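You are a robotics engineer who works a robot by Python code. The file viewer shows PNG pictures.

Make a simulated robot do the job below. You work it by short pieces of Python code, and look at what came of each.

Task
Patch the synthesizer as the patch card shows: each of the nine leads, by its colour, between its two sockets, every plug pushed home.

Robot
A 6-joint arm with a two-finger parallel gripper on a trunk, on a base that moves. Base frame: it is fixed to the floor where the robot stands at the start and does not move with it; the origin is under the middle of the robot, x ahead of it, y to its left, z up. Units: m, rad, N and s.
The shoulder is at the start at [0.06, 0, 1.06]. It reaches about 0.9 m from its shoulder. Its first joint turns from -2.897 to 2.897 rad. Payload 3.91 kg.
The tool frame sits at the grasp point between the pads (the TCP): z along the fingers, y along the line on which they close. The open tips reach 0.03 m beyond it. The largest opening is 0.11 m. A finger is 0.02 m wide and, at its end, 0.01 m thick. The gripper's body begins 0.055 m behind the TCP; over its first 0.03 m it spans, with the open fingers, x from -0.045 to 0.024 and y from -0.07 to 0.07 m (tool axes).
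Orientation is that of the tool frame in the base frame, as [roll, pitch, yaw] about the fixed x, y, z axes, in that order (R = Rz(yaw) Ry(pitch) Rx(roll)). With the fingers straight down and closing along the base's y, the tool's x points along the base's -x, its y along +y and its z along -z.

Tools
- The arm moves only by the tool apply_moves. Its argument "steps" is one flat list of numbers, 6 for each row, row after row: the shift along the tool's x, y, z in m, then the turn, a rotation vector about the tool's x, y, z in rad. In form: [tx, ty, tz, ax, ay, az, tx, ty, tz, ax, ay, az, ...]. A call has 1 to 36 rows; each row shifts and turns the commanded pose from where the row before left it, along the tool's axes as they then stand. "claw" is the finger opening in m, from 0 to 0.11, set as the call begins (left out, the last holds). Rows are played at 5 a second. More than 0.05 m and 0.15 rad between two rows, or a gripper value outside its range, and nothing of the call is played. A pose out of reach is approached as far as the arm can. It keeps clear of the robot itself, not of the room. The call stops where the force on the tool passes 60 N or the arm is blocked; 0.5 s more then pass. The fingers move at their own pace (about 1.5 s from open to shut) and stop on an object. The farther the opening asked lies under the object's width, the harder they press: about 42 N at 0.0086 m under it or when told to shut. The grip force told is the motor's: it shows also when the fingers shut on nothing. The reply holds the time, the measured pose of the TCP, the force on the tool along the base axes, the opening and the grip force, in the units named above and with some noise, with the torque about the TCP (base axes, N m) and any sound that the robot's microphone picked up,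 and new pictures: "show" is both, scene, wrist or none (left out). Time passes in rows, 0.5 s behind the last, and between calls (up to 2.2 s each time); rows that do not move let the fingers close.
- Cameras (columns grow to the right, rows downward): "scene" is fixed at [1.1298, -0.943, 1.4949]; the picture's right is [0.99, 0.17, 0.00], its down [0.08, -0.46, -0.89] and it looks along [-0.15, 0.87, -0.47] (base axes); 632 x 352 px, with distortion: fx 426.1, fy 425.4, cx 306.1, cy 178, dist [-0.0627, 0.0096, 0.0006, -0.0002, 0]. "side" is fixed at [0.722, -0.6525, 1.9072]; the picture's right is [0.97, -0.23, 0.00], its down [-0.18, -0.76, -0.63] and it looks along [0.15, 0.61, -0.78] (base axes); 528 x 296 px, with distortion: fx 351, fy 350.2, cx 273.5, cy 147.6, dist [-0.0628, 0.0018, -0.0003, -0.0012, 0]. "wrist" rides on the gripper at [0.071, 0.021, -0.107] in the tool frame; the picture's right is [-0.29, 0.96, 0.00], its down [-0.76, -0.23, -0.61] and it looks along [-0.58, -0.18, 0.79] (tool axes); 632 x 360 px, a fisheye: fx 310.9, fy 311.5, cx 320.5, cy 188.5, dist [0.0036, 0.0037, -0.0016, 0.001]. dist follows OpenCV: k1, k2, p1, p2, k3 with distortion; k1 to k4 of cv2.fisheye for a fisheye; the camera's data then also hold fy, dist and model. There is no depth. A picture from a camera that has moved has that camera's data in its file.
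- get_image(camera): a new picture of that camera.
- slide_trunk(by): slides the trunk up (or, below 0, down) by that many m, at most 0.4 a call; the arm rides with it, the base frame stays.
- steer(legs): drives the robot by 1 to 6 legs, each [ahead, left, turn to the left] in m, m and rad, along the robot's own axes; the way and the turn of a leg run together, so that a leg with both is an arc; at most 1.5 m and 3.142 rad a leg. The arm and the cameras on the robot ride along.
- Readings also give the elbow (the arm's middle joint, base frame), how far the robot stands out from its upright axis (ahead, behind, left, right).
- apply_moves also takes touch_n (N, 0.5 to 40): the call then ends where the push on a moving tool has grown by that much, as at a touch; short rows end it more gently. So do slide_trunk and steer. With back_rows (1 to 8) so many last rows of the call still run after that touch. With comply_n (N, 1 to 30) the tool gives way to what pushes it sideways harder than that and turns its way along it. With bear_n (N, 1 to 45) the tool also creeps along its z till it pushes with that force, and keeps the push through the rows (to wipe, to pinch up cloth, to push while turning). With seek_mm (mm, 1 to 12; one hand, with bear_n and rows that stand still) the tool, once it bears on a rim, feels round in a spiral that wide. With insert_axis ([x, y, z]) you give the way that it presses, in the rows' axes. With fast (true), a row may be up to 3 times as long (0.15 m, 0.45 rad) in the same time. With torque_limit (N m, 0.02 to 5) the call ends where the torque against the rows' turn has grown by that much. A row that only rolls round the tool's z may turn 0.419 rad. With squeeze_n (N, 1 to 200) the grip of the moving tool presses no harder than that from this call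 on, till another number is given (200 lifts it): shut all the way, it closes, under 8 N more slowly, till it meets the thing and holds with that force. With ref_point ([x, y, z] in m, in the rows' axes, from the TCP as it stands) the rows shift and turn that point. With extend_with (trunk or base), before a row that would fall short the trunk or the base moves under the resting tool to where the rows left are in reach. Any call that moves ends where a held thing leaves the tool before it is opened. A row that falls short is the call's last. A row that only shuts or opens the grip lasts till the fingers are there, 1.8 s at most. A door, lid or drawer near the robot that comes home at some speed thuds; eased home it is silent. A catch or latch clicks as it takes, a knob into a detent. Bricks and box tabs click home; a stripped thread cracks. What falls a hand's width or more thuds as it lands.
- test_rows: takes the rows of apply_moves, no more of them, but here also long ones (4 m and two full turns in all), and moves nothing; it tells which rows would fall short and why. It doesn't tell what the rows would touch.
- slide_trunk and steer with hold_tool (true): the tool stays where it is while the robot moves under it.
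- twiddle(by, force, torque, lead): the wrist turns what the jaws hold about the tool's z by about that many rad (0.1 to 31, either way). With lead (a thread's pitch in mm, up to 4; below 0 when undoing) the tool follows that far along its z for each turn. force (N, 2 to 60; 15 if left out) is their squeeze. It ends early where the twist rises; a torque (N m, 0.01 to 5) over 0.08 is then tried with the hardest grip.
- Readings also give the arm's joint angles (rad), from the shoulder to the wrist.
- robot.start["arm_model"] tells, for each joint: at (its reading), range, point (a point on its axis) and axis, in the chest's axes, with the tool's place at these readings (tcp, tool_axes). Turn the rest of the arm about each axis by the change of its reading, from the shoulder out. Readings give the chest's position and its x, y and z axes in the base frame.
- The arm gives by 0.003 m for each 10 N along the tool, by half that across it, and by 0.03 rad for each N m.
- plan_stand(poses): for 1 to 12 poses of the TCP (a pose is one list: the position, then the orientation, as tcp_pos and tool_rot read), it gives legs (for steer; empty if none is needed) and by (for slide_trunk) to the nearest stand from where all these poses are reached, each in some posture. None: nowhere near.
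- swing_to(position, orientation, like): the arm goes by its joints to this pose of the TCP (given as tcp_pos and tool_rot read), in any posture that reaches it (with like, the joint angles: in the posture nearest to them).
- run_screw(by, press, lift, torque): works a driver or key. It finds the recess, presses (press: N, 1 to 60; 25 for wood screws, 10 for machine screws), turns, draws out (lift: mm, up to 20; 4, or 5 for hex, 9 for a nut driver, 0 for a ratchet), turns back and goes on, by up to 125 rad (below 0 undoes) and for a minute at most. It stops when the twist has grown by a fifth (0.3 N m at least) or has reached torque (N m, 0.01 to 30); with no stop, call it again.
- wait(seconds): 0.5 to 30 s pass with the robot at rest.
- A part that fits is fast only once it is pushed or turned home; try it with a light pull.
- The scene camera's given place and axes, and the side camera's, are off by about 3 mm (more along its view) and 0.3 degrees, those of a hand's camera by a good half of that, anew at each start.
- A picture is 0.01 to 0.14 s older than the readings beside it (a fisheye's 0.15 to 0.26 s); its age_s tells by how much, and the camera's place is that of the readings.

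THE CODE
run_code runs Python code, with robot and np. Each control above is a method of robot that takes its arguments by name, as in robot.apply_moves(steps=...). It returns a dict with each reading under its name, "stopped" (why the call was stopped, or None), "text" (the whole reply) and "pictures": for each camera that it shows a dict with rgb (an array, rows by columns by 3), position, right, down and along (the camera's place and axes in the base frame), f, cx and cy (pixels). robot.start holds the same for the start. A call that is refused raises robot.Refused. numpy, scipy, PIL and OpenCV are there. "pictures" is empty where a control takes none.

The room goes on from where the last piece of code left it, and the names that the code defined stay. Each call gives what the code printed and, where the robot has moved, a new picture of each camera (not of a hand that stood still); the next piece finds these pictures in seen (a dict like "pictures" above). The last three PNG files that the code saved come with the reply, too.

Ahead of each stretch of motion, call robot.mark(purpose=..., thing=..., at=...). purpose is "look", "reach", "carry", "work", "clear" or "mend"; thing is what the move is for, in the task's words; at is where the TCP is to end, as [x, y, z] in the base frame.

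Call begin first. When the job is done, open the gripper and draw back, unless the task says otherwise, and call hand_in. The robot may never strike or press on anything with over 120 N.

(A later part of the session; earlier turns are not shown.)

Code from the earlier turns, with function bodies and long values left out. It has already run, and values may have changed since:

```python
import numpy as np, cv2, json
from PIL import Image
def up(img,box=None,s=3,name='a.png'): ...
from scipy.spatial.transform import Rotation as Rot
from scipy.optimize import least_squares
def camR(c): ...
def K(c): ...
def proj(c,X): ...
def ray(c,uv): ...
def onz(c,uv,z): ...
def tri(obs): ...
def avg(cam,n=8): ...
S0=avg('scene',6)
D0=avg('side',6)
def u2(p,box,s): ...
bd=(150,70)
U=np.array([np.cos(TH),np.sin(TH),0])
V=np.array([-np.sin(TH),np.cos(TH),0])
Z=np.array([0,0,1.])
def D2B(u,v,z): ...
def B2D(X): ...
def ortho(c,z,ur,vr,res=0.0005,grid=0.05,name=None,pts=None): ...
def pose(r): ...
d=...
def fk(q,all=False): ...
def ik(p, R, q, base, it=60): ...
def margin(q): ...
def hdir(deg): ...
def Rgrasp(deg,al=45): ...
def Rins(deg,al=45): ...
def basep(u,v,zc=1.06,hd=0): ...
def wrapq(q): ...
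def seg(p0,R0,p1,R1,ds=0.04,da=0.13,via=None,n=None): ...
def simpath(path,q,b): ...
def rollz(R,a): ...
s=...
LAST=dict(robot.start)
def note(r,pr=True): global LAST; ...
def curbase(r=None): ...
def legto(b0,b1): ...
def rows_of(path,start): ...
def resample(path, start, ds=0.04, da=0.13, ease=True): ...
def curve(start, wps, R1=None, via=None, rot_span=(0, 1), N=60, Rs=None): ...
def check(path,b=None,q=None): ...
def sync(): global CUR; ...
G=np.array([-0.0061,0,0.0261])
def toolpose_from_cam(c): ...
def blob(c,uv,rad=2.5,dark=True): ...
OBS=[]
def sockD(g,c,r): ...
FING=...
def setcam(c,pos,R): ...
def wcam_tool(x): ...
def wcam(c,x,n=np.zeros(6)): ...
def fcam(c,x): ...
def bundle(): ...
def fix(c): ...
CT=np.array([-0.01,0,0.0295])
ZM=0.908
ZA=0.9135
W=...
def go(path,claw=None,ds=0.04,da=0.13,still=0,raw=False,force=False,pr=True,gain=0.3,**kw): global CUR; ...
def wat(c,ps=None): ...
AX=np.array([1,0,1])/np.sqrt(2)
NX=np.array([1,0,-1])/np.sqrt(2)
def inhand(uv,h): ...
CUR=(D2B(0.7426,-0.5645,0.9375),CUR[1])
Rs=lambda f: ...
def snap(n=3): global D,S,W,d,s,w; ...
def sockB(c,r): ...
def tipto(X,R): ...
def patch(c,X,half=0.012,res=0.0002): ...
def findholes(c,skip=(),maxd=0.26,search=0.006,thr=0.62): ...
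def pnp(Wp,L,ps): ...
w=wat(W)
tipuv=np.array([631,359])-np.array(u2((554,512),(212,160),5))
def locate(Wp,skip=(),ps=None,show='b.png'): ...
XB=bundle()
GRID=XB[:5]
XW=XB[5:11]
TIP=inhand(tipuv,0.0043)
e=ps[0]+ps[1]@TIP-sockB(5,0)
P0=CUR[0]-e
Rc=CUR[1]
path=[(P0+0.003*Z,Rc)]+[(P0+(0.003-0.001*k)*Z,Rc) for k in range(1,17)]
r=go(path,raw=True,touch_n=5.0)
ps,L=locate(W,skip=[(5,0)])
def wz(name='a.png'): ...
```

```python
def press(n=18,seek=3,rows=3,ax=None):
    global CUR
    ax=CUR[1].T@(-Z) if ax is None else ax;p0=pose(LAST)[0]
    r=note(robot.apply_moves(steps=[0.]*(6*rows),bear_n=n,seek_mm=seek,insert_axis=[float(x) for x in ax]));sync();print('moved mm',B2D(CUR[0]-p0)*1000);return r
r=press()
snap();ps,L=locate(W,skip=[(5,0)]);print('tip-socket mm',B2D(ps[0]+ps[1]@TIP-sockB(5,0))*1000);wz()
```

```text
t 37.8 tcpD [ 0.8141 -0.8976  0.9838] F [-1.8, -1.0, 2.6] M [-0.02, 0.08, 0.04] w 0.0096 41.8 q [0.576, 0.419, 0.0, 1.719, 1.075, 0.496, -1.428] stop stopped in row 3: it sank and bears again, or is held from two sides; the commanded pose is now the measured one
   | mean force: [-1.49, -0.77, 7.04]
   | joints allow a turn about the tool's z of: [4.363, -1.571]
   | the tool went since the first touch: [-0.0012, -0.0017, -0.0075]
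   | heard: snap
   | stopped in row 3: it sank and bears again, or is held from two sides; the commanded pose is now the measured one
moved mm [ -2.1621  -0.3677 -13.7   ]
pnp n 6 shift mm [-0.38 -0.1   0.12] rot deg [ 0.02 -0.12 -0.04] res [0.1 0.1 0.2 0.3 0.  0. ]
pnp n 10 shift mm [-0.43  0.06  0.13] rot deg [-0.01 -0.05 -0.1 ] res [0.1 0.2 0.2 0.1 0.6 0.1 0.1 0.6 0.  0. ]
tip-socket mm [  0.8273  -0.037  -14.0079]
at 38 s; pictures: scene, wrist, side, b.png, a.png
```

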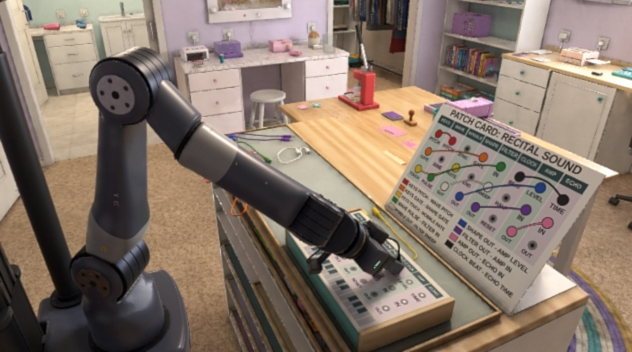

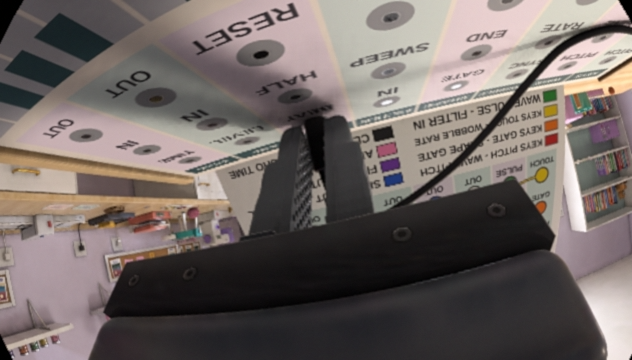

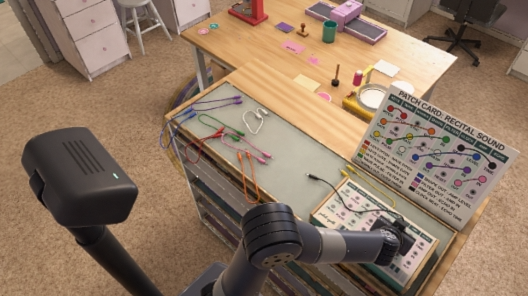

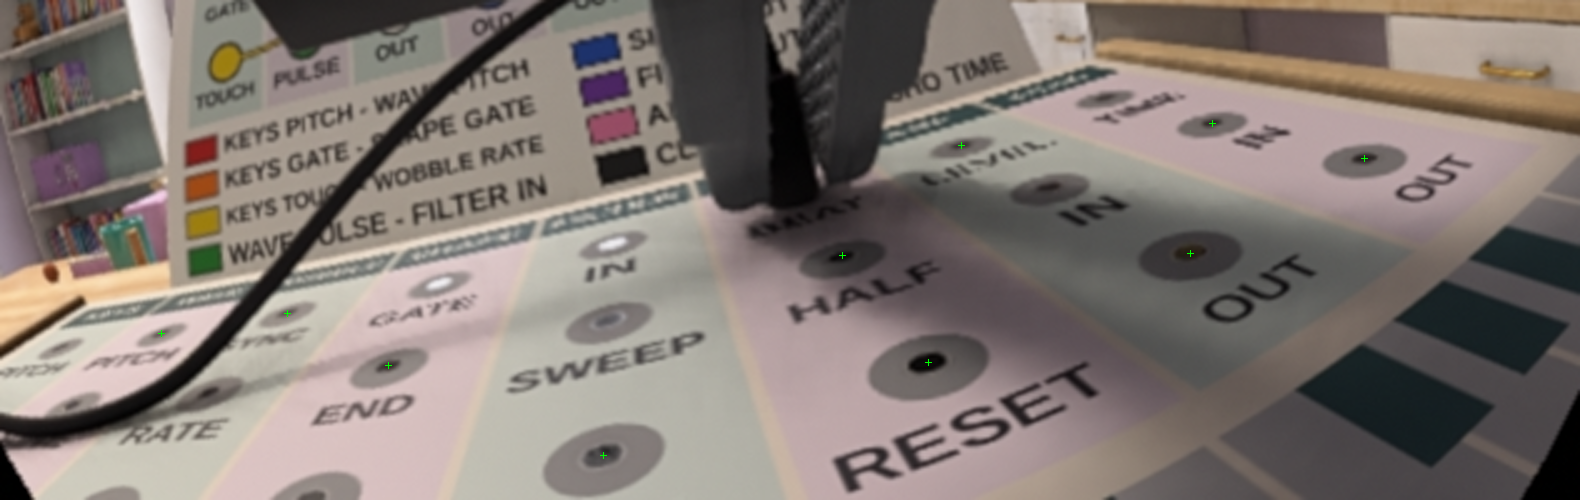

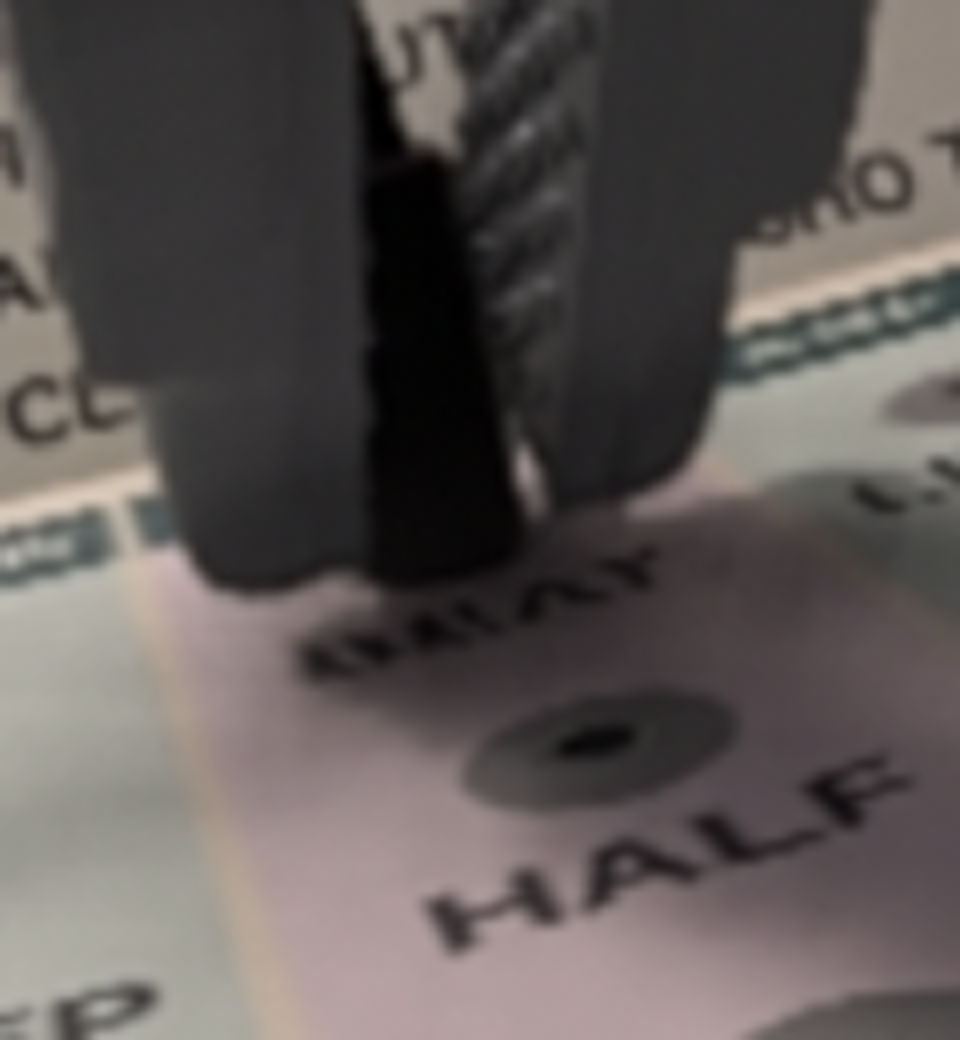

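```python
ortho(d,ZA,(0.68,0.97),(-0.85,-0.45),0.0003,grid=0.02,name='a.png')
```

```text
at 38 s; pictures: a.png
```

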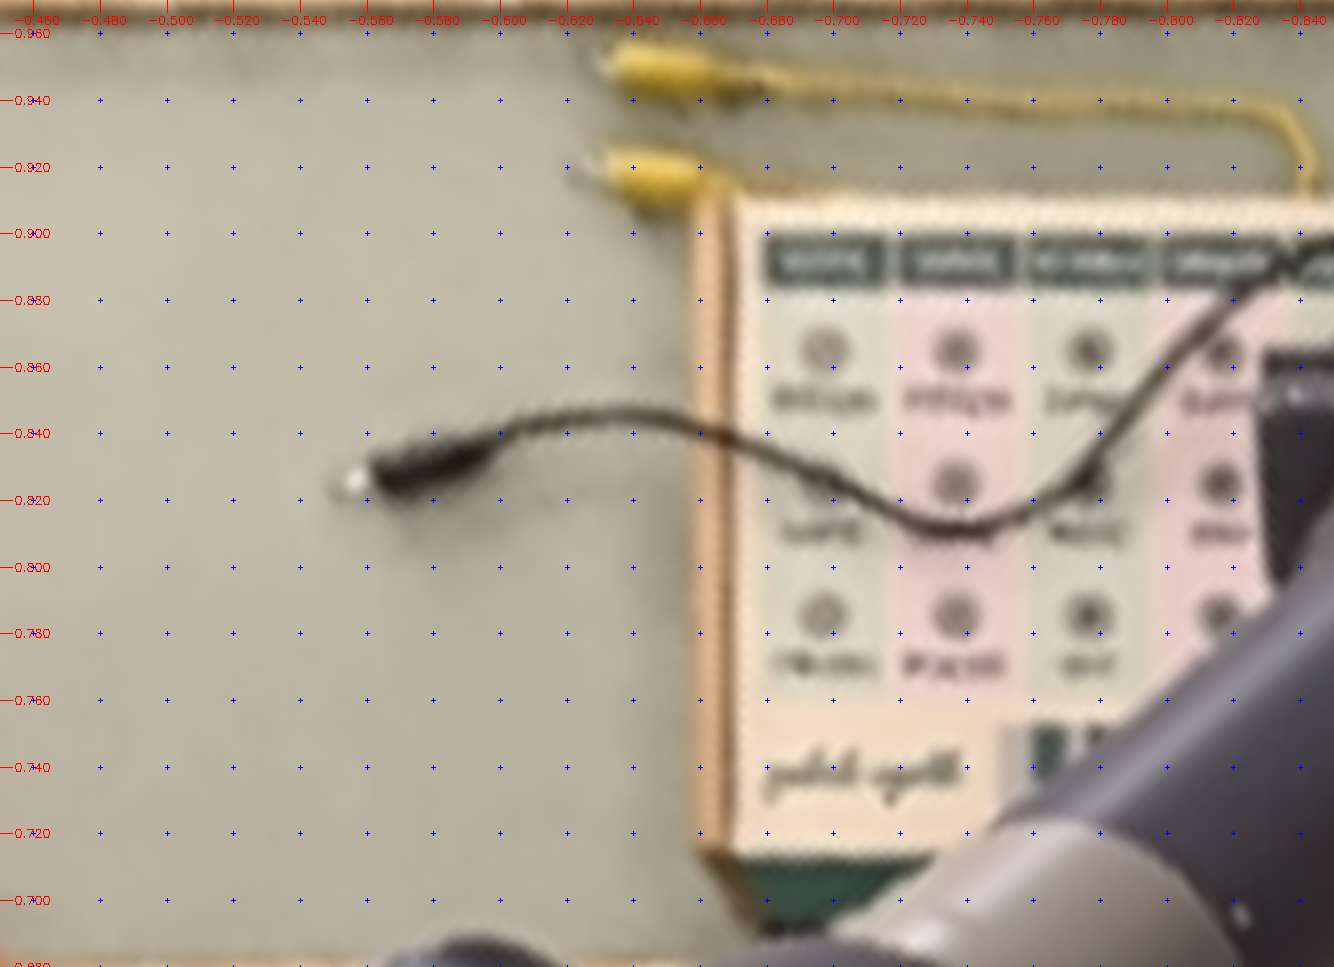

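```python
def fg(rgb,col):
    a=rgb.astype(np.float32);R,G_,B=a[...,0],a[...,1],a[...,2];m=(R+G_+B)/3+25
    f={'red':(R-G_)/m,'pink':(R-G_)/m*1.5,'orange':(R-B)/m,'yellow':((R+G_)/2-B)/m,'green':(G_-(R+B)/2)/m*1.5,'blue':(B-R)/m,'purple':((R+B)/2-G_)/m*1.5,'white':(m/130)**2*0.5+(B-G_)/m*2,'black':-np.log(m)*0.8+(R-G_)/m}[col]
    return f
def axis_of(hd,pt): return hdir(hd)*np.cos(np.radians(pt))-Z*np.sin(np.radians(pt))
def sil(c,F,a):
    vw=c['position']-(F-0.013*a);sd=np.cross(a,vw);sd/=np.linalg.norm(sd);upv=np.cross(sd,a);Pp=[];N=[]
    for sg in(1,-1):
        for s_ in np.linspace(-0.0245,-0.0015,12):Pp.append(F+s_*a+sg*0.0055*sd);N.append(sg*sd)
        for s_ in(-0.029,-0.032,-0.035):Pp.append(F+s_*a+sg*(0.0038+(s_+0.026)*0.14)*sd);N.append(sg*sd)
    k=-np.sign(vw@a)
    for t in np.linspace(-0.85,0.85,8):Pp.append(F+0.0055*(t*sd+k*np.sqrt(1-t*t)*upv));N.append(a)
    for t in(-0.92,-0.85,0.85,0.92):Pp.append(F-0.026*a+0.0055*(t*sd-k*np.sqrt(1-t*t)*upv));N.append(-a)
    Pp=np.array(Pp);N=np.array(N);uv=proj(c,Pp);n=proj(c,Pp+N*0.0005)-uv
    return uv,n/np.linalg.norm(n,axis=1)[:,None]
from scipy.ndimage import map_coordinates,gaussian_filter
from scipy.optimize import minimize
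def fingermask(c,wd):
    m=np.zeros(c['rgb'].shape[:2],np.uint8);wt=wcam_tool(XW)
    for sg in(1,-1):
        for z0,z1,t in((0.005,0.0295,0.0105),(-0.055,0.012,0.0155)):
            pts=[(x,sg*(wd/2+y),z) for x in(-0.01,0.0102) for y in(0,t) for z in np.linspace(z0,z1,4)]
            cv2.fillConvexPoly(m,cv2.convexHull(np.round(proj(wt,pts)).astype(np.int32)),1)
    cv2.fillPoly(m,[np.int32([(100,360),(128,258),(240,235),(330,219),(520,176),(545,176),(632,360)])],1)
    return cv2.dilate(m,np.ones((3,3),np.uint8))
def fitplug(views,col,F0,hd0,pt0=0,mode='flat',zs=None,span=0.008,hspan=16,show='a.png'):
    # views: (camera, finger opening or None); mode flat: lies on the surface zs; rest: front end rests on it; free
    zs=ZM if zs is None else zs
    dat=[(c,fg(c['rgb'],col),None if wd is None else fingermask(c,wd)) for c,wd in views]
    def par(x):
        pt=0 if mode=='flat' else pt0+x[3]*2;t=np.radians(max(pt,0))
        z=F0[2]+x[4]*0.001 if mode=='free' else zs+max(0.0055*np.cos(t),0.01225*np.sin(t)+0.00175)
        return D2B(F0[0]+x[0]*0.001,F0[1]+x[1]*0.001,z),hd0+x[2]*2,pt
    def mk(sig,dl):
        fs=[gaussian_filter(f,sig) for _,f,_ in dat]
        def cost(x):
            F,hd,pt=par(x);a=axis_of(hd,pt);t=0
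            for (c,_,m),f in zip(dat,fs):
                uv,n=sil(c,F,a);k=min(1,c['f']/np.linalg.norm(c['position']-F)*0.0055/2.5);i=uv-n*dl*k;o=uv+n*dl*k
                g=map_coordinates(f,[i[:,1],i[:,0]],order=1)-map_coordinates(f,[o[:,1],o[:,0]],order=1)
                if m is not None: g=g*(1-map_coordinates(m.astype(np.float32),[o[:,1],o[:,0]],order=1))
                t-=np.tanh(g/0.6).sum()
            return t
        return cost
    c1=mk(1.3,2.0);c2=mk(0.6,1.0);nd={'flat':3,'rest':4,'free':5}[mode];pad=lambda y:np.r_[y,np.zeros(5-nd)]
    g=np.arange(-span,span+1e-6,0.002)*1000
    st=sorted(((c1(np.array([a,b_,h/2,0,0])),a,b_,h/2) for a in g for b_ in g for h in np.arange(-hspan,hspan+1,8)))[:4];best=None
    for _,a,b_,h in st:
        x=np.array([a,b_,h,0,0])[:nd]
        for cc in(c1,c2):
            o=minimize(lambda y:cc(pad(y)),x,method='Nelder-Mead',options=dict(initial_simplex=np.vstack([x,x+np.eye(nd)*1.2]),xatol=0.02,fatol=1e-3));x=o.x
        if best is None or o.fun<best.fun:best=o
    F,hd,pt=par(pad(best.x));print('plug front',B2D(F),'heading %.1f pitch %.1f score %.1f'%(hd,pt,-best.fun))
    if show: overlay([c for c,_ in views],F,axis_of(hd,pt),show)
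    return F,hd,pt
def overlay(cams,F,a,name='a.png',px=440):
    ims=[]
    for c in cams:
        ctr=proj(c,F-0.012*a)[0];h=c['f']/np.linalg.norm(c['position']-F)*0.04;sc=px/2/h
        M=np.float32([[sc,0,px/2-sc*ctr[0]],[0,sc,px/2-sc*ctr[1]]]);im=cv2.warpAffine(c['rgb'],M,(px,px),flags=cv2.INTER_CUBIC)
        for q in np.vstack([sil(c,F,a)[0],proj(c,F+0.014*a)]): cv2.circle(im,tuple(int(round(x)) for x in M@np.r_[q,1]),1,(0,255,255),-1)
        ims.append(im)
    Image.fromarray(np.hstack(ims)).save(name)
def Rg3(hd,pt,al=45):
    a=axis_of(hd,pt);y=np.cross(hdir(hd),Z);n=np.cross(y,a);al=np.radians(al);z=np.sin(al)*a-np.cos(al)*n
    return np.stack([np.cross(y,z),y,z],1)
def release(opn=0.024):
    return go([CUR],raw=True,claw=opn,still=1,pr=False)
Dprev=d
robot.mark(purpose='clear',thing='black plug in CLOCK BEAT',at=list(map(float,CUR[0]-0.05*CUR[1][:,2])))
Rg=Rg3(98,15);hov=D2B(0.828,-0.58,1.0)-Rg@G
b0=CUR[0]-0.045*CUR[1][:,2]
full=curve(CUR,[b0],N=5)+curve((b0,CUR[1]),[b0-0.05*CUR[1][:,2]+0.04*Z,hov+0.10*Z,hov],Rg,rot_span=(0.1,0.95))
check(resample(full,CUR))
release()
robot.mark(purpose='reach',thing='black lead, second plug',at=list(map(float,hov-0.08*Z)))
r=go(full,claw=0.04,still=1);snap()
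F,hd,pt=fitplug([(w,0.04),(Dprev,None)],'black',(0.825,-0.566,0.915),98,15,'rest')
```

```text
sim n 19 margin 0.49 minq6 0.52 jump 0.35 [-0.01  0.6   0.    1.17  0.52  1.47  1.35]
sim n 1 margin 0.92 minq6 0.49 jump 0.02 [ 0.57  0.41  0.    1.74  1.08  0.49 -1.44]
   err mm [ 1.2  0.3 -2.1] deg [0.   0.07 0.04]
sim n 19 margin 0.49 minq6 0.51 jump 0.35 [-0.01  0.6   0.    1.17  0.52  1.47  1.35]
t 43.8 tcpD [ 0.8305 -0.5877  1.0247] F [0.2, 0.7, -0.2] M [-0.01, 0.02, -0.02] w 0.04 0.0 q [0.0, 0.607, 0.0, 1.157, 0.52, 1.471, 1.349] stop None
   | joints allow a turn about the tool's z of: [1.571, -4.363]
   err mm [ 1.4 -0.  -1. ] deg [ 0.05 -0.19 -0.22]
plug front [ 0.8211 -0.5646  0.9134] heading 109.0 pitch 8.9 score 32.4
at 44 s; pictures: scene, wrist, side, a.png
```

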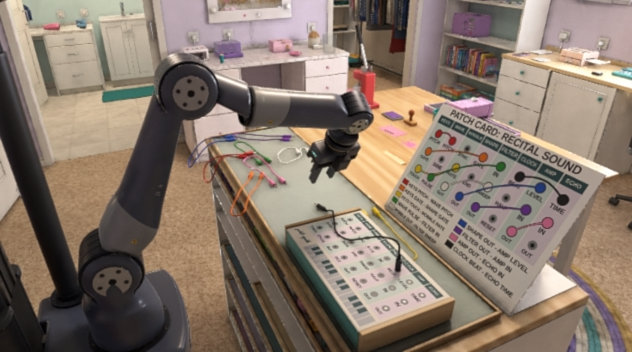

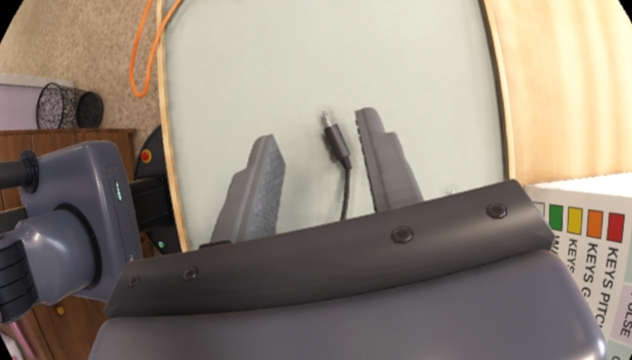

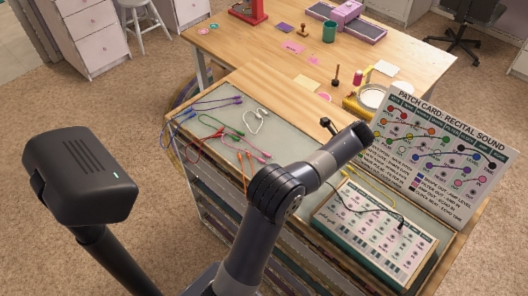

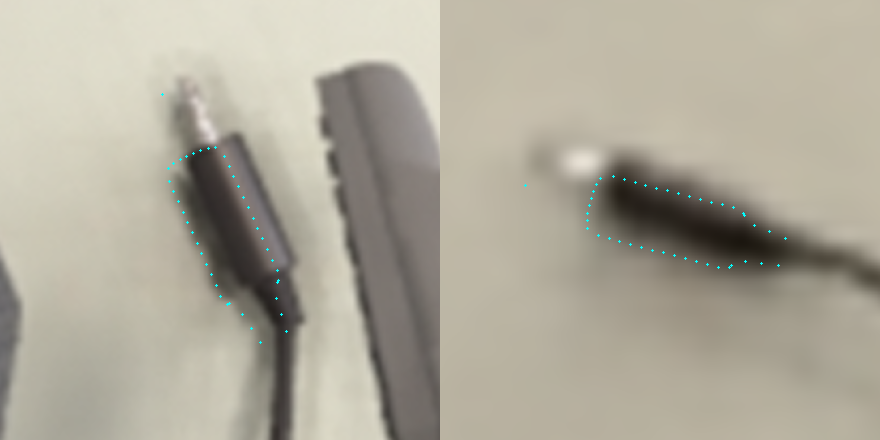

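```python
_fg=fg
def fg(rgb,col):
    if col!='black': return _fg(rgb,col)
    a=rgb.astype(np.float32);R,G_,B=a[...,0],a[...,1],a[...,2];m=(R+G_+B)/3+25
    return -np.log(m)*0.45+((R+B)/2-G_)/m*4
F,hd,pt=fitplug([(w,0.04),(s,None),(Dprev,None)],'black',(0.825,-0.566,0.915),108,12,'rest',span=0.002,hspan=0)
F,hd,pt=fitplug([(w,0.04),(s,None),(Dprev,None)],'black',B2D(F),hd,pt,'free',span=0.002,hspan=0,show='b.png')
```

```text
plug front [ 0.8251 -0.5624  0.9135] heading 106.6 pitch 1.2 score 44.1
plug front [ 0.8251 -0.5625  0.9127] heading 106.7 pitch 3.1 score 44.1
at 44 s; pictures: a.png, b.png
```

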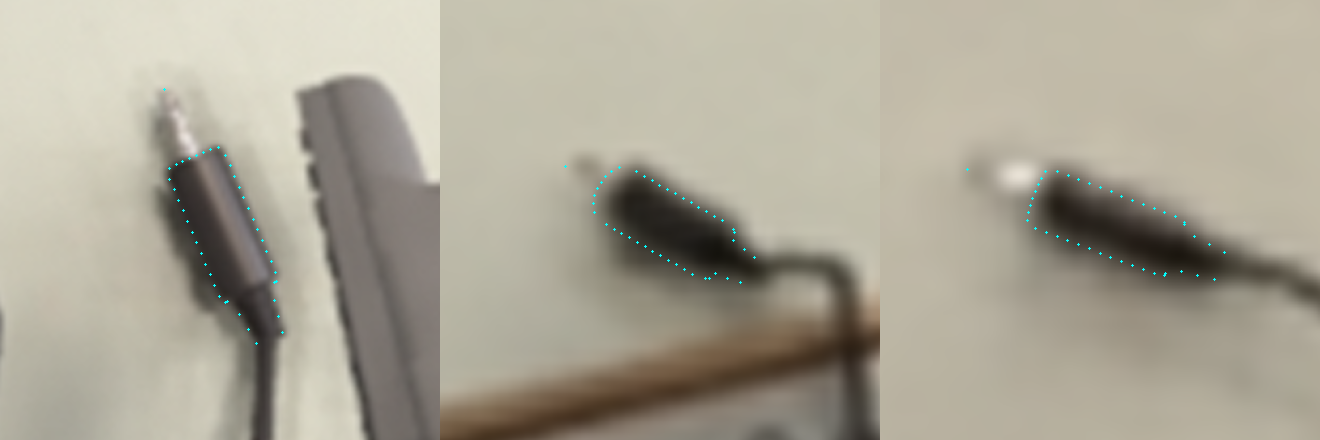

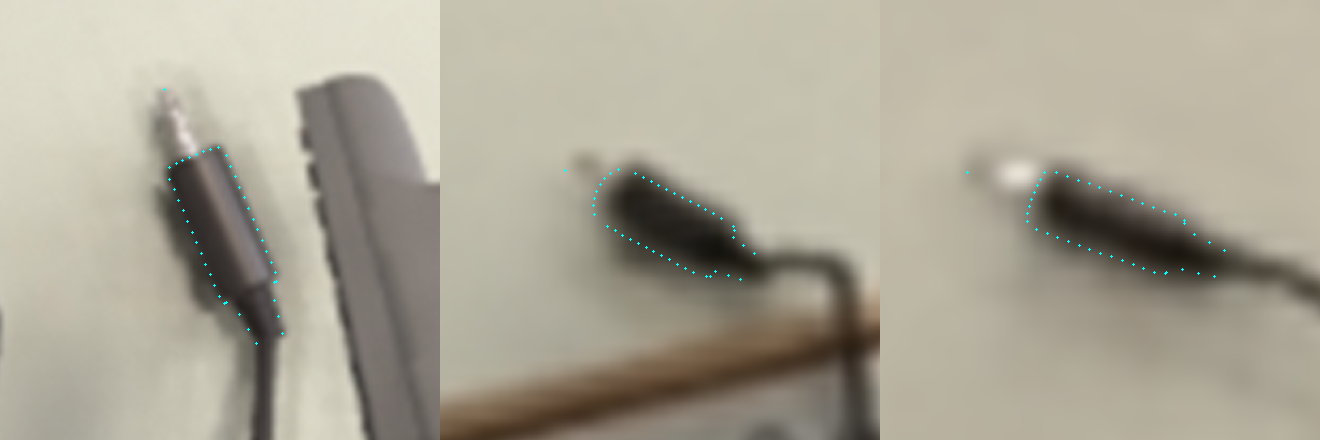

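```python
def setal(al):
    global AL,AX,NX
    AL=al;t=np.radians(al);AX=np.array([np.cos(t),0,np.sin(t)]);NX=np.array([np.sin(t),0,-np.cos(t)])
def gpose(F,hd,pt,back=0.019,h=0.0055):
    R=Rg3(hd,pt,AL);return F-back*axis_of(hd,pt)-R@(CT+h*NX),R
def pregrasp(F,hd,pt,col,opn=0.022,up_=0.012,mode='flat',extra=(),back=0.019,zs=None):
    p,R=gpose(F,hd,pt,back);t=p+up_*Z
    go(curve(CUR,[t+0.35*(CUR[0][2]-t[2])*Z,t],R,rot_span=(0,0.7)),claw=opn,ds=0.025,still=1,gain=0.15);snap(2)
    return fitplug([(w,opn)]+list(extra),col,B2D(F),hd,pt,mode,span=0.002,hspan=0,zs=zs)
def takeplug(F,hd,pt,col,back=0.019,over=0.004):
    global TIP,HH
    p,R=gpose(F,hd,pt,back)
    path=[(p+0.006*Z,R),(p+0.0035*Z,R)]+[(p+z*Z,R) for z in np.arange(0.0025,-over-1e-6,-0.001)]
    r=go(path,raw=True,touch_n=2.5);print('touch at mm',(CUR[0]-p)[2]*1000)
    HH=0.0052 if r['stopped'] else 0.0055+over
    r=go([CUR],raw=True,claw=0.0,still=1,gain=0.0);snap(2);TIP=fitheld(col,HH)
def fitheld(col,h,show='c.png',tilt=0):
    wt=wcam_tool(XW);wt['rgb']=W['rgb'];f=gaussian_filter(fg(W['rgb'],col),0.6);m=fingermask(wt,0.0098).astype(np.float32)
    def par(x):
        a=AX*np.cos(tilt)+NX*np.sin(tilt)+np.array([0,x[2]*0.03,0]);a/=np.linalg.norm(a);return CT+h*NX+np.array([0,x[1]*0.001,0])+a*(0.019+x[0]*0.001),a
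    def cost(x):
        F,a=par(x);uv,n=sil(wt,F,a);i=uv-n;o=uv+n
        g=(map_coordinates(f,[i[:,1],i[:,0]],order=1)-map_coordinates(f,[o[:,1],o[:,0]],order=1))*(1-map_coordinates(m,[i[:,1],i[:,0]],order=1))
        return -np.tanh(g/0.6).sum()+0.5*(x[1]+0.4)**2+0.5*x[2]**2
    o=min((minimize(cost,[a,-0.4,0],method='Nelder-Mead',options=dict(initial_simplex=np.vstack([[a,-0.4,0],np.array([a,-0.4,0])+np.eye(3)*0.7]))) for a in(-4,-2,0,2,4)),key=lambda o:o.fun)
    F,a=par(o.x);print('held: front %.1f mm, y %.2f mm, yaw %.1f deg, score %.1f'%(19+o.x[0],o.x[1],np.degrees(o.x[2]*0.03),-o.fun))
    if show: overlay([wt],F,a,show)
    return F+0.0138*a
setal(41)
F,hd,pt=pregrasp(F,hd,2,'black',mode='flat')
```

```text
sim n 5 margin 0.5 minq6 1.47 jump 0.1 [0.04 0.77 0.   1.19 0.64 1.47 1.07]
t 45.2 tcpD [ 0.8348 -0.5922  0.9511] F [-0.5, 0.0, -0.5] M [0.01, 0.04, 0.0] w 0.022 0.1 q [0.047, 0.778, 0.0, 1.173, 0.635, 1.48, 1.073] stop None
   | joints allow a turn about the tool's z of: [1.92, -4.014]
   err mm [ 1.1 -1.1  2. ] deg [-0.25  0.09  0.13]
plug front [ 0.8261 -0.5627  0.9135] heading 107.3 pitch 0.0 score 9.7
at 45 s; pictures: scene, wrist, side, a.png
```

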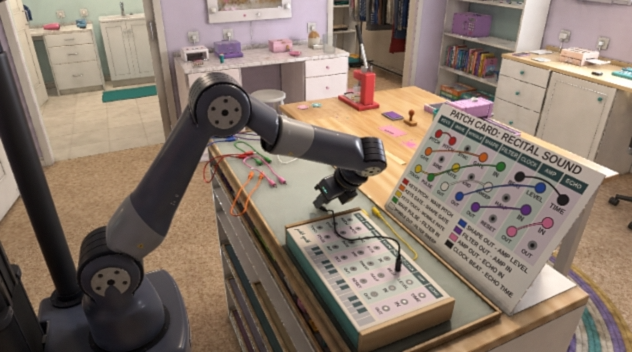

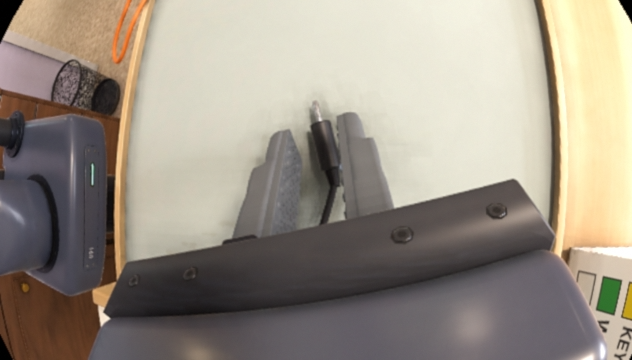

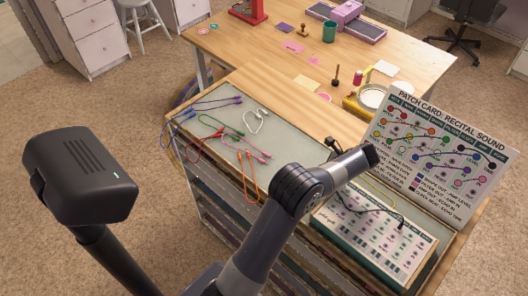

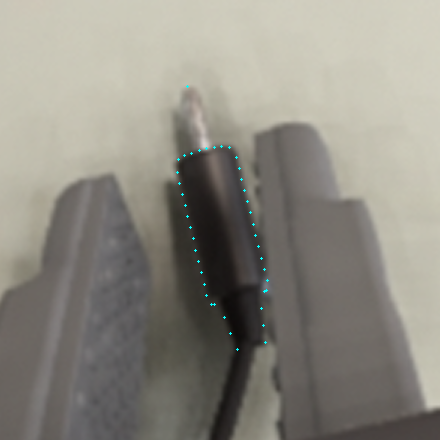

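```python
takeplug(F,hd,1.0,'black')
```

```text
sim n 9 margin 0.53 minq6 1.46 jump 0.02 [0.05 0.8  0.   1.19 0.65 1.46 1.04]
t 47.3 tcpD [ 0.8343 -0.5913  0.9371] F [0.0, 0.5, 0.5] M [0.0, 0.0, 0.0] w 0.022 0.0 q [0.052, 0.803, 0.0, 1.178, 0.649, 1.473, 1.042] stop stopped in row 8: the force on the tool changed by as much as was asked; the commanded pose now lies on the row's line, as far along as the tool got
   | joints allow a turn about the tool's z of: [1.92, -4.014]
   | stopped in row 8: the force on the tool changed by as much as was asked; the commanded pose now lies on the row's line, as far along as the tool got
   err mm [-0.8  0.4  3.2] deg [-0.1  -0.01  0.07]
touch at mm -0.22211651212766803
sim n 1 margin 0.54 minq6 1.46 jump 0.01 [0.05 0.8  0.   1.19 0.65 1.46 1.04]
t 48.0 tcpD [ 0.8347 -0.5911  0.9372] F [0.9, 1.1, 2.0] M [0.07, 0.01, -0.02] w 0.0103 41.8 q [0.052, 0.805, 0.0, 1.176, 0.649, 1.473, 1.042] stop None
   | mean force: [0.14, 0.41, 0.82]
   | joints allow a turn about the tool's z of: [1.92, -4.014]
   err mm [0.  0.5 0.1] deg [-0.03  0.04 -0.12]
held: front 19.3 mm, y -0.12 mm, yaw 0.7 deg, score 4.4
at 48 s; pictures: scene, wrist, side, c.png
```

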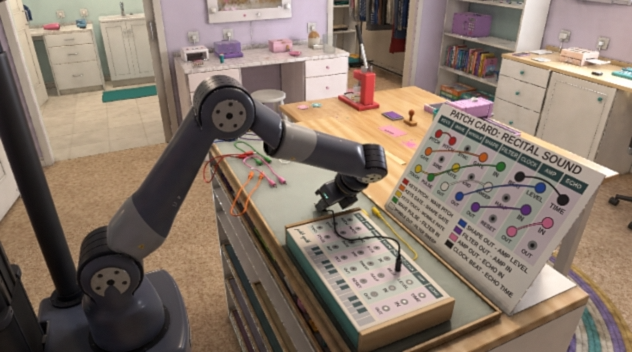

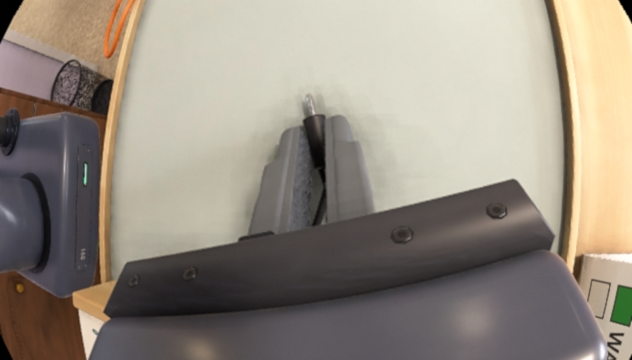

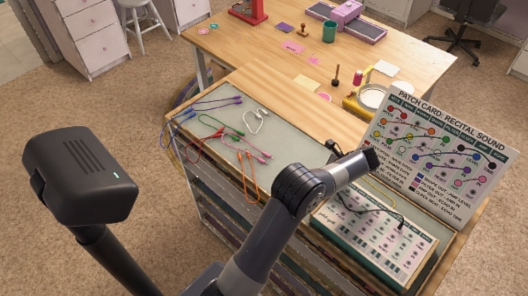

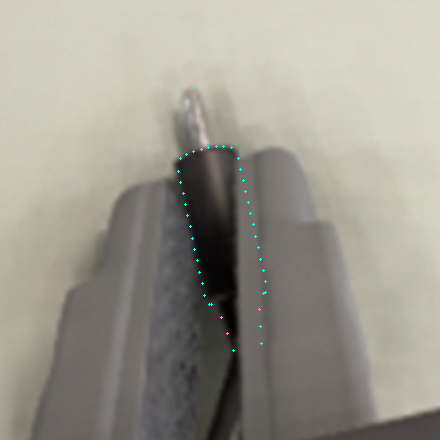

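```python
from scipy.interpolate import CubicSpline,PchipInterpolator
for k,(a,b_) in {'TL':((375,65),(968,58)),'TR':((1178,430),(1478,326)),'BL':((72,580),(806,356)),'BR':((705,1125),(1243,643))}.items():
    print(k,B2D(tri([(fix(S0),u2(a,(370,90),5)),(fix(D0),u2(b_,bd,4))])[0]))
def spl(wps,R1=None,span=(0,1),pt=None,start=None,Rs=None,N=120):
    # smooth path of the tool point pt through desk-frame waypoints
    p0,R0=start or CUR;pt=TIP if pt is None else pt
    Pw=np.array([B2D(p0+R0@pt)]+[np.array(x,float) for x in wps]);t=np.r_[0,np.cumsum(np.linalg.norm(np.diff(Pw,axis=0),axis=1))];t/=t[-1]
    ts=np.linspace(0,1,N+1)[1:];X=PchipInterpolator(t,Pw)(ts);f=np.clip((ts-span[0])/(span[1]-span[0]),0,1)
    if Rs is None:
        rv=np.zeros(3) if R1 is None else Rot.from_matrix(R0.T@R1).as_rotvec();Rs=lambda k:R0@Rot.from_rotvec(rv*k).as_matrix()
    return [(D2B(*x)-Rs(k)@pt,Rs(k)) for x,k in zip(X,f)]
def sockd(c,r): return sockD(GRID,c,r)
Ri=Rins(0,AL);sk=sockd(7,0)
path=spl([(0.83,-0.57,1.0),(0.90,-0.72,1.16),(0.975,-0.93,1.17),(0.965,-0.985,1.04),(0.90,-0.98,0.995),sk+[0.002,0,0.022],sk+[0,0,0.009]],Ri,(0.04,0.5))
robot.mark(purpose='carry',thing='black lead, second plug to ECHO TIME',at=list(map(float,path[-1][0])))
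r=go(path,ds=0.025,still=1);snap()
ps,L=locate(W,skip=[(5,0)]);print('tip-socket mm',B2D(ps[0]+ps[1]@TIP-sockB(7,0))*1000)
```

```text
TL [ 1.1366 -0.6308  1.1674]
TR [ 1.1466 -1.0427  1.1616]
BL [ 0.9896 -0.627   0.9068]
BR [ 0.9948 -1.0473  0.9043]
sim n 36 margin 0.41 minq6 0.65 jump 0.18 [ 0.72  0.48  0.    1.56  0.98  0.65 -1.4 ]
t 56.3 tcpD [ 0.8153 -0.9744  1.0073] F [0.3, 0.4, -0.3] M [0.0, -0.02, 0.0] w 0.0103 41.7 q [0.719, 0.492, 0.0, 1.538, 0.976, 0.649, -1.395] stop None
   | joints allow a turn about the tool's z of: [4.363, -1.571]
   err mm [-0.1 -0.3 -0.1] deg [-0.09  0.09  0.08]
t 56.5 tcpD [ 0.8154 -0.9744  1.0073] F [-0.7, 0.3, 0.2] M [0.0, 0.0, 0.01] w 0.0103 42.1 q [0.719, 0.492, 0.0, 1.538, 0.976, 0.649, -1.395] stop None
   | joints allow a turn about the tool's z of: [4.363, -1.571]
   err mm [ 0.  -0.4 -0.1] deg [-0.09  0.09  0.08]
pnp n 6 shift mm [ 0.31 -0.75 -1.24] rot deg [ 0.05 -0.04  0.09] res [0.2 0.1 0.1 0.1 0.2 0.2]
pnp n 7 shift mm [ 0.25 -0.73 -1.19] rot deg [ 0.02 -0.11  0.1 ] res [0.2 0.  0.2 0.1 0.  0.1 0.1]
tip-socket mm [ 0.3122 -0.77    7.8037]
at 57 s; pictures: scene, wrist, side, b.png
```

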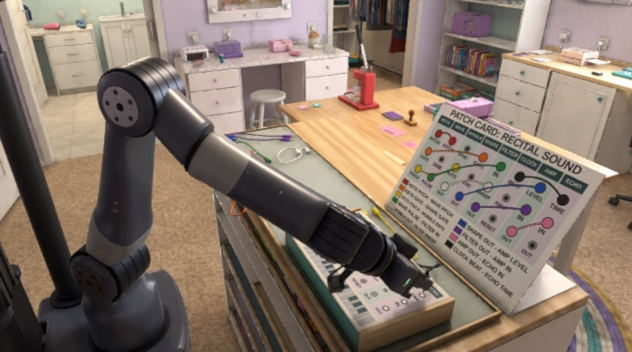

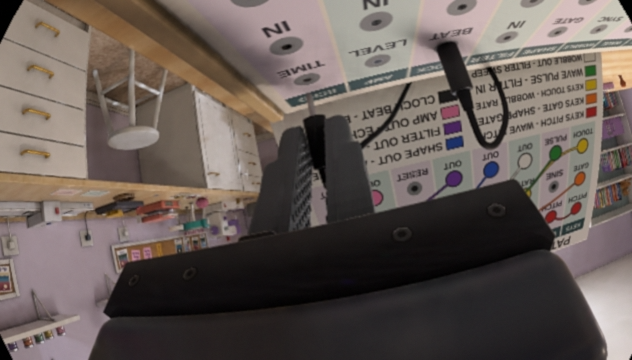

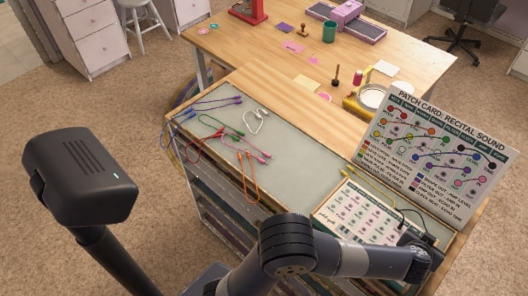

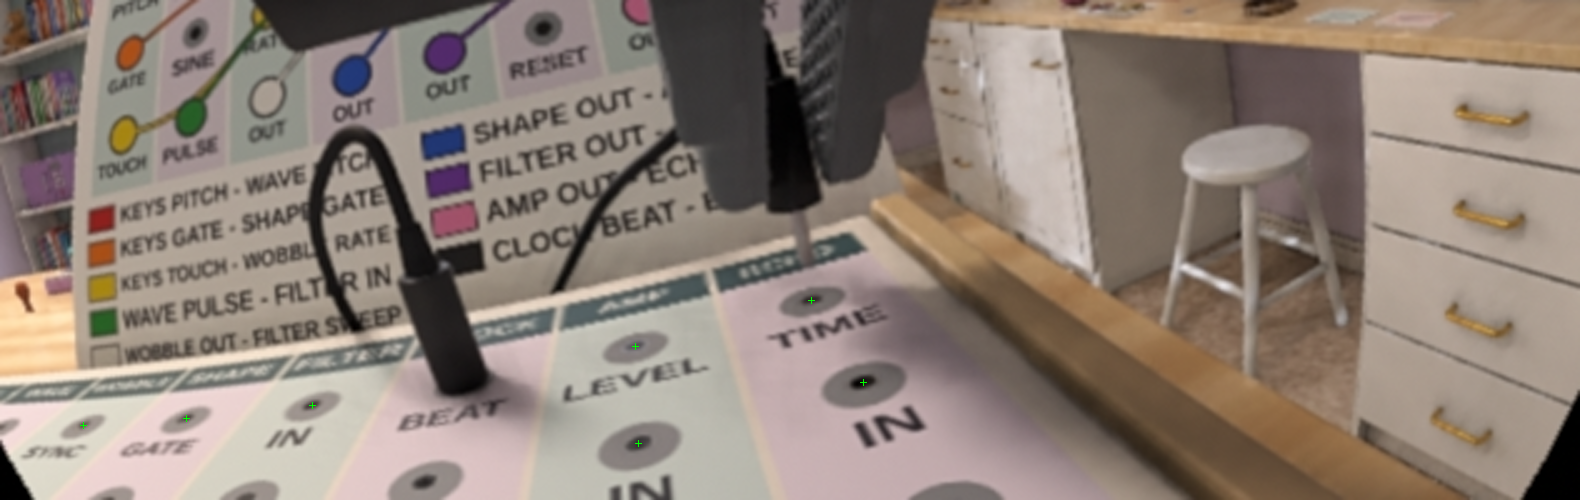

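```python
DONE=[(5,0)]
def insert(c,r_,name,ps,n=18):
    e=ps[0]+ps[1]@TIP-sockB(c,r_);P0=CUR[0]-e;Rc=CUR[1]
    robot.mark(purpose='work',thing=name,at=list(map(float,P0-0.014*Z)))
    go([(P0+0.003*Z,Rc),(P0+0.0005*Z,Rc)],raw=True,gain=0,pr=False)
    r=press(n);snap(2)
    try:
        ps,L=locate(W,skip=DONE+[(c,r_)]);print('tip-socket mm',B2D(ps[0]+ps[1]@TIP-sockB(c,r_))*1000)
    except Exception as ex: print('no pnp',ex)
    if 'snap' in r['text']: DONE.append((c,r_))
    return r
r=insert(7,0,'black plug into ECHO TIME',ps)
```

```text
sim n 2 margin 1.09 minq6 0.64 jump 0.02 [ 0.72  0.49  0.    1.57  1.    0.64 -1.43]
   err mm [1.2 0.1 0. ] deg [-0.06  0.07  0.06]
t 61.7 tcpD [ 0.8146 -0.9752  0.9832] F [-2.6, -0.2, 1.4] M [0.0, 0.04, 0.0] w 0.0103 42.1 q [0.735, 0.527, 0.0, 1.599, 1.189, 0.62, -1.628] stop stopped in row 3: it sank and bears again, or is held from two sides; the commanded pose is now the measured one
   | mean force: [-0.97, 0.06, 6.72]
   | joints allow a turn about the tool's z of: [4.538, -1.396]
   | the tool went since the first touch: [-0.0011, -0.001, -0.0076]
   | heard: snap
   | stopped in row 3: it sank and bears again, or is held from two sides; the commanded pose is now the measured one
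moved mm [ -1.7134  -1.8639 -16.9   ]
pnp n 4 shift mm [-1.31  1.25 -0.63] rot deg [ 0.1  -0.23 -0.05] res [0.2 0.5 0.2 0.1]
pnp n 8 shift mm [-1.37  1.34 -0.41] rot deg [ 0.04 -0.47  0.04] res [0.5 0.7 0.1 0.8 0.6 0.2 0.2 0.1]
tip-socket mm [  0.6215   0.5345 -14.0315]
at 62 s; pictures: scene, wrist, side, b.png
```

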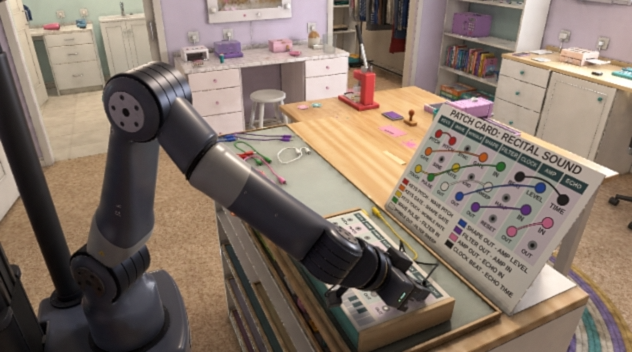

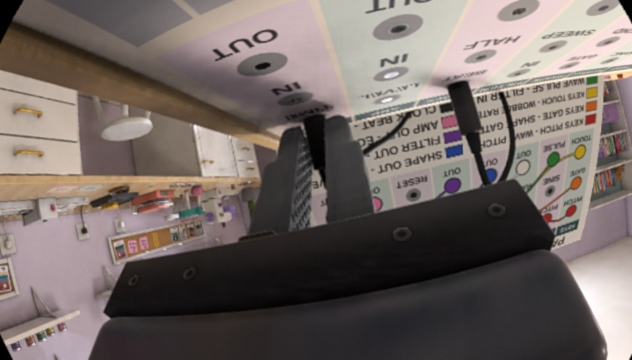

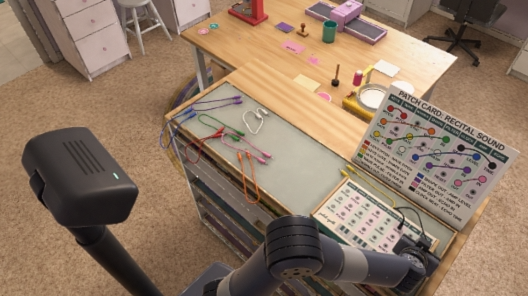

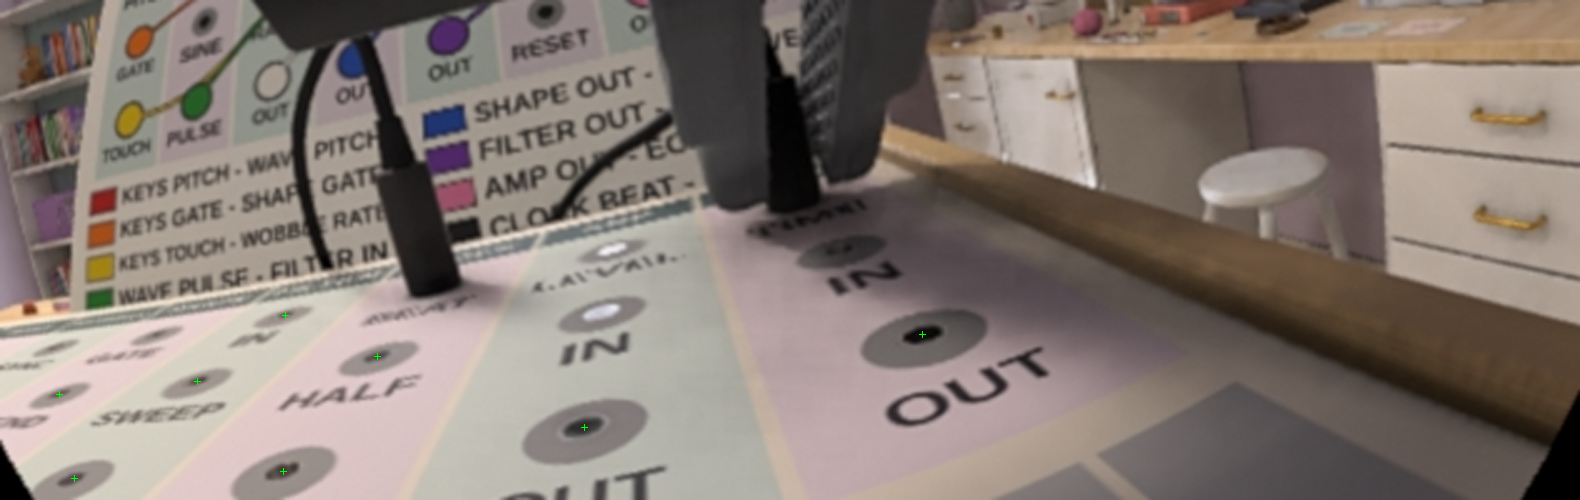

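```python
def leave(hov,Rg,name,what,claw=0.04,back=0.045,via=None,mid=None,span=(0.1,0.95),dry=False,opn=0.024):
    b0=CUR[0]-back*CUR[1][:,2]
    mid=mid if mid is not None else [b0-0.05*CUR[1][:,2]+0.06*Z,hov+0.12*Z]
    full=curve(CUR,[b0],N=5)+curve((b0,CUR[1]),list(mid)+[hov],Rg,via=via,rot_span=span)
    qq,w_,s_,j=check(resample(full,CUR))
    if dry: return qq
    assert qq is not None and w_>0.05 and j<0.8
    robot.mark(purpose='clear',thing=what,at=list(map(float,b0)));release(opn)
    robot.mark(purpose='reach',thing=name,at=list(map(float,hov-0.075*Z)))
    r=go(full,claw=claw,still=1);snap()
def hovpose(u,v,hd,pt=0,z=None,h=0.075):
    R=Rg3(hd,pt,AL);return D2B(u,v,(z or ZA)+h)-R@(CT+0.0055*NX),R
setal(45)
hov,Rg=hovpose(0.755,-0.19,5)
print(Rot.from_matrix(CUR[1].T@Rg).as_rotvec())
qq=leave(hov,Rg,'','',dry=True);print(np.array(qq)[::3].round(2) if qq else None)
```

```text
[0.1938 0.0914 3.0799]
sim n 30 margin -1.46 minq6 0.41 jump 0.41 [-1.09  0.76  0.    1.05 -0.78  1.    4.47]
[[ 0.76  0.48  0.    1.63  1.17  0.64 -1.62]
 [ 0.7   0.2   0.    1.79  1.02  0.65 -1.38]
 [ 0.47  0.03  0.    1.9   0.79  0.5  -0.64]
 [ 0.16 -0.07  0.    1.94  0.24  0.41  0.45]
 [-0.19 -0.08  0.    1.92 -0.36  0.49  1.59]
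 [-0.48 -0.    0.    1.83 -0.63  0.66  2.39]
 [-0.7   0.13  0.    1.7  -0.72  0.8   2.98]
 [-0.86  0.29  0.    1.53 -0.74  0.9   3.48]
 [-0.98  0.46  0.    1.33 -0.75  0.97  3.93]
 [-1.06  0.66  0.    1.11 -0.76  1.02  4.36]]
at 62 s; pictures: none, as the robot has not moved
```

```python
def other(R0,R1):
    rv=Rot.from_matrix(R0.T@R1).as_rotvec();n=np.linalg.norm(rv);return rv/n*(n-2*np.pi)
leave(hov,Rg,'red lead, first plug','black plug in ECHO TIME',via=other(CUR[1],Rg),claw=0.045)
ortho(w,ZA+0.002,(0.68,0.82),(-0.27,-0.12),0.00018,grid=0.01,name='a.png')
```

```text
sim n 30 margin 0.68 minq6 0.38 jump 0.22 [-1.09  0.76  0.    1.05 -0.78  1.   -1.82]
sim n 1 margin 1.04 minq6 0.62 jump 0.01 [ 0.74  0.52  0.    1.61  1.19  0.62 -1.63]
   err mm [ 0.4 -0.3 -0.5] deg [ 0.04 -0.18  0.02]
sim n 30 margin 0.68 minq6 0.38 jump 0.22 [-1.09  0.77  0.    1.05 -0.78  1.   -1.82]
t 69.8 tcpD [ 0.7386 -0.1909  1.0093] F [-0.4, -1.2, 1.1] M [-0.02, -0.01, 0.0] w 0.0445 0.1 q [-1.087, 0.759, 0.0, 1.059, -0.789, 0.995, -1.815] stop None
   | joints allow a turn about the tool's z of: [4.712, -1.047]
   err mm [-2.6  0.3 -1.6] deg [-0.18 -0.26  0.1 ]
at 70 s; pictures: scene, wrist, side, a.png
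```

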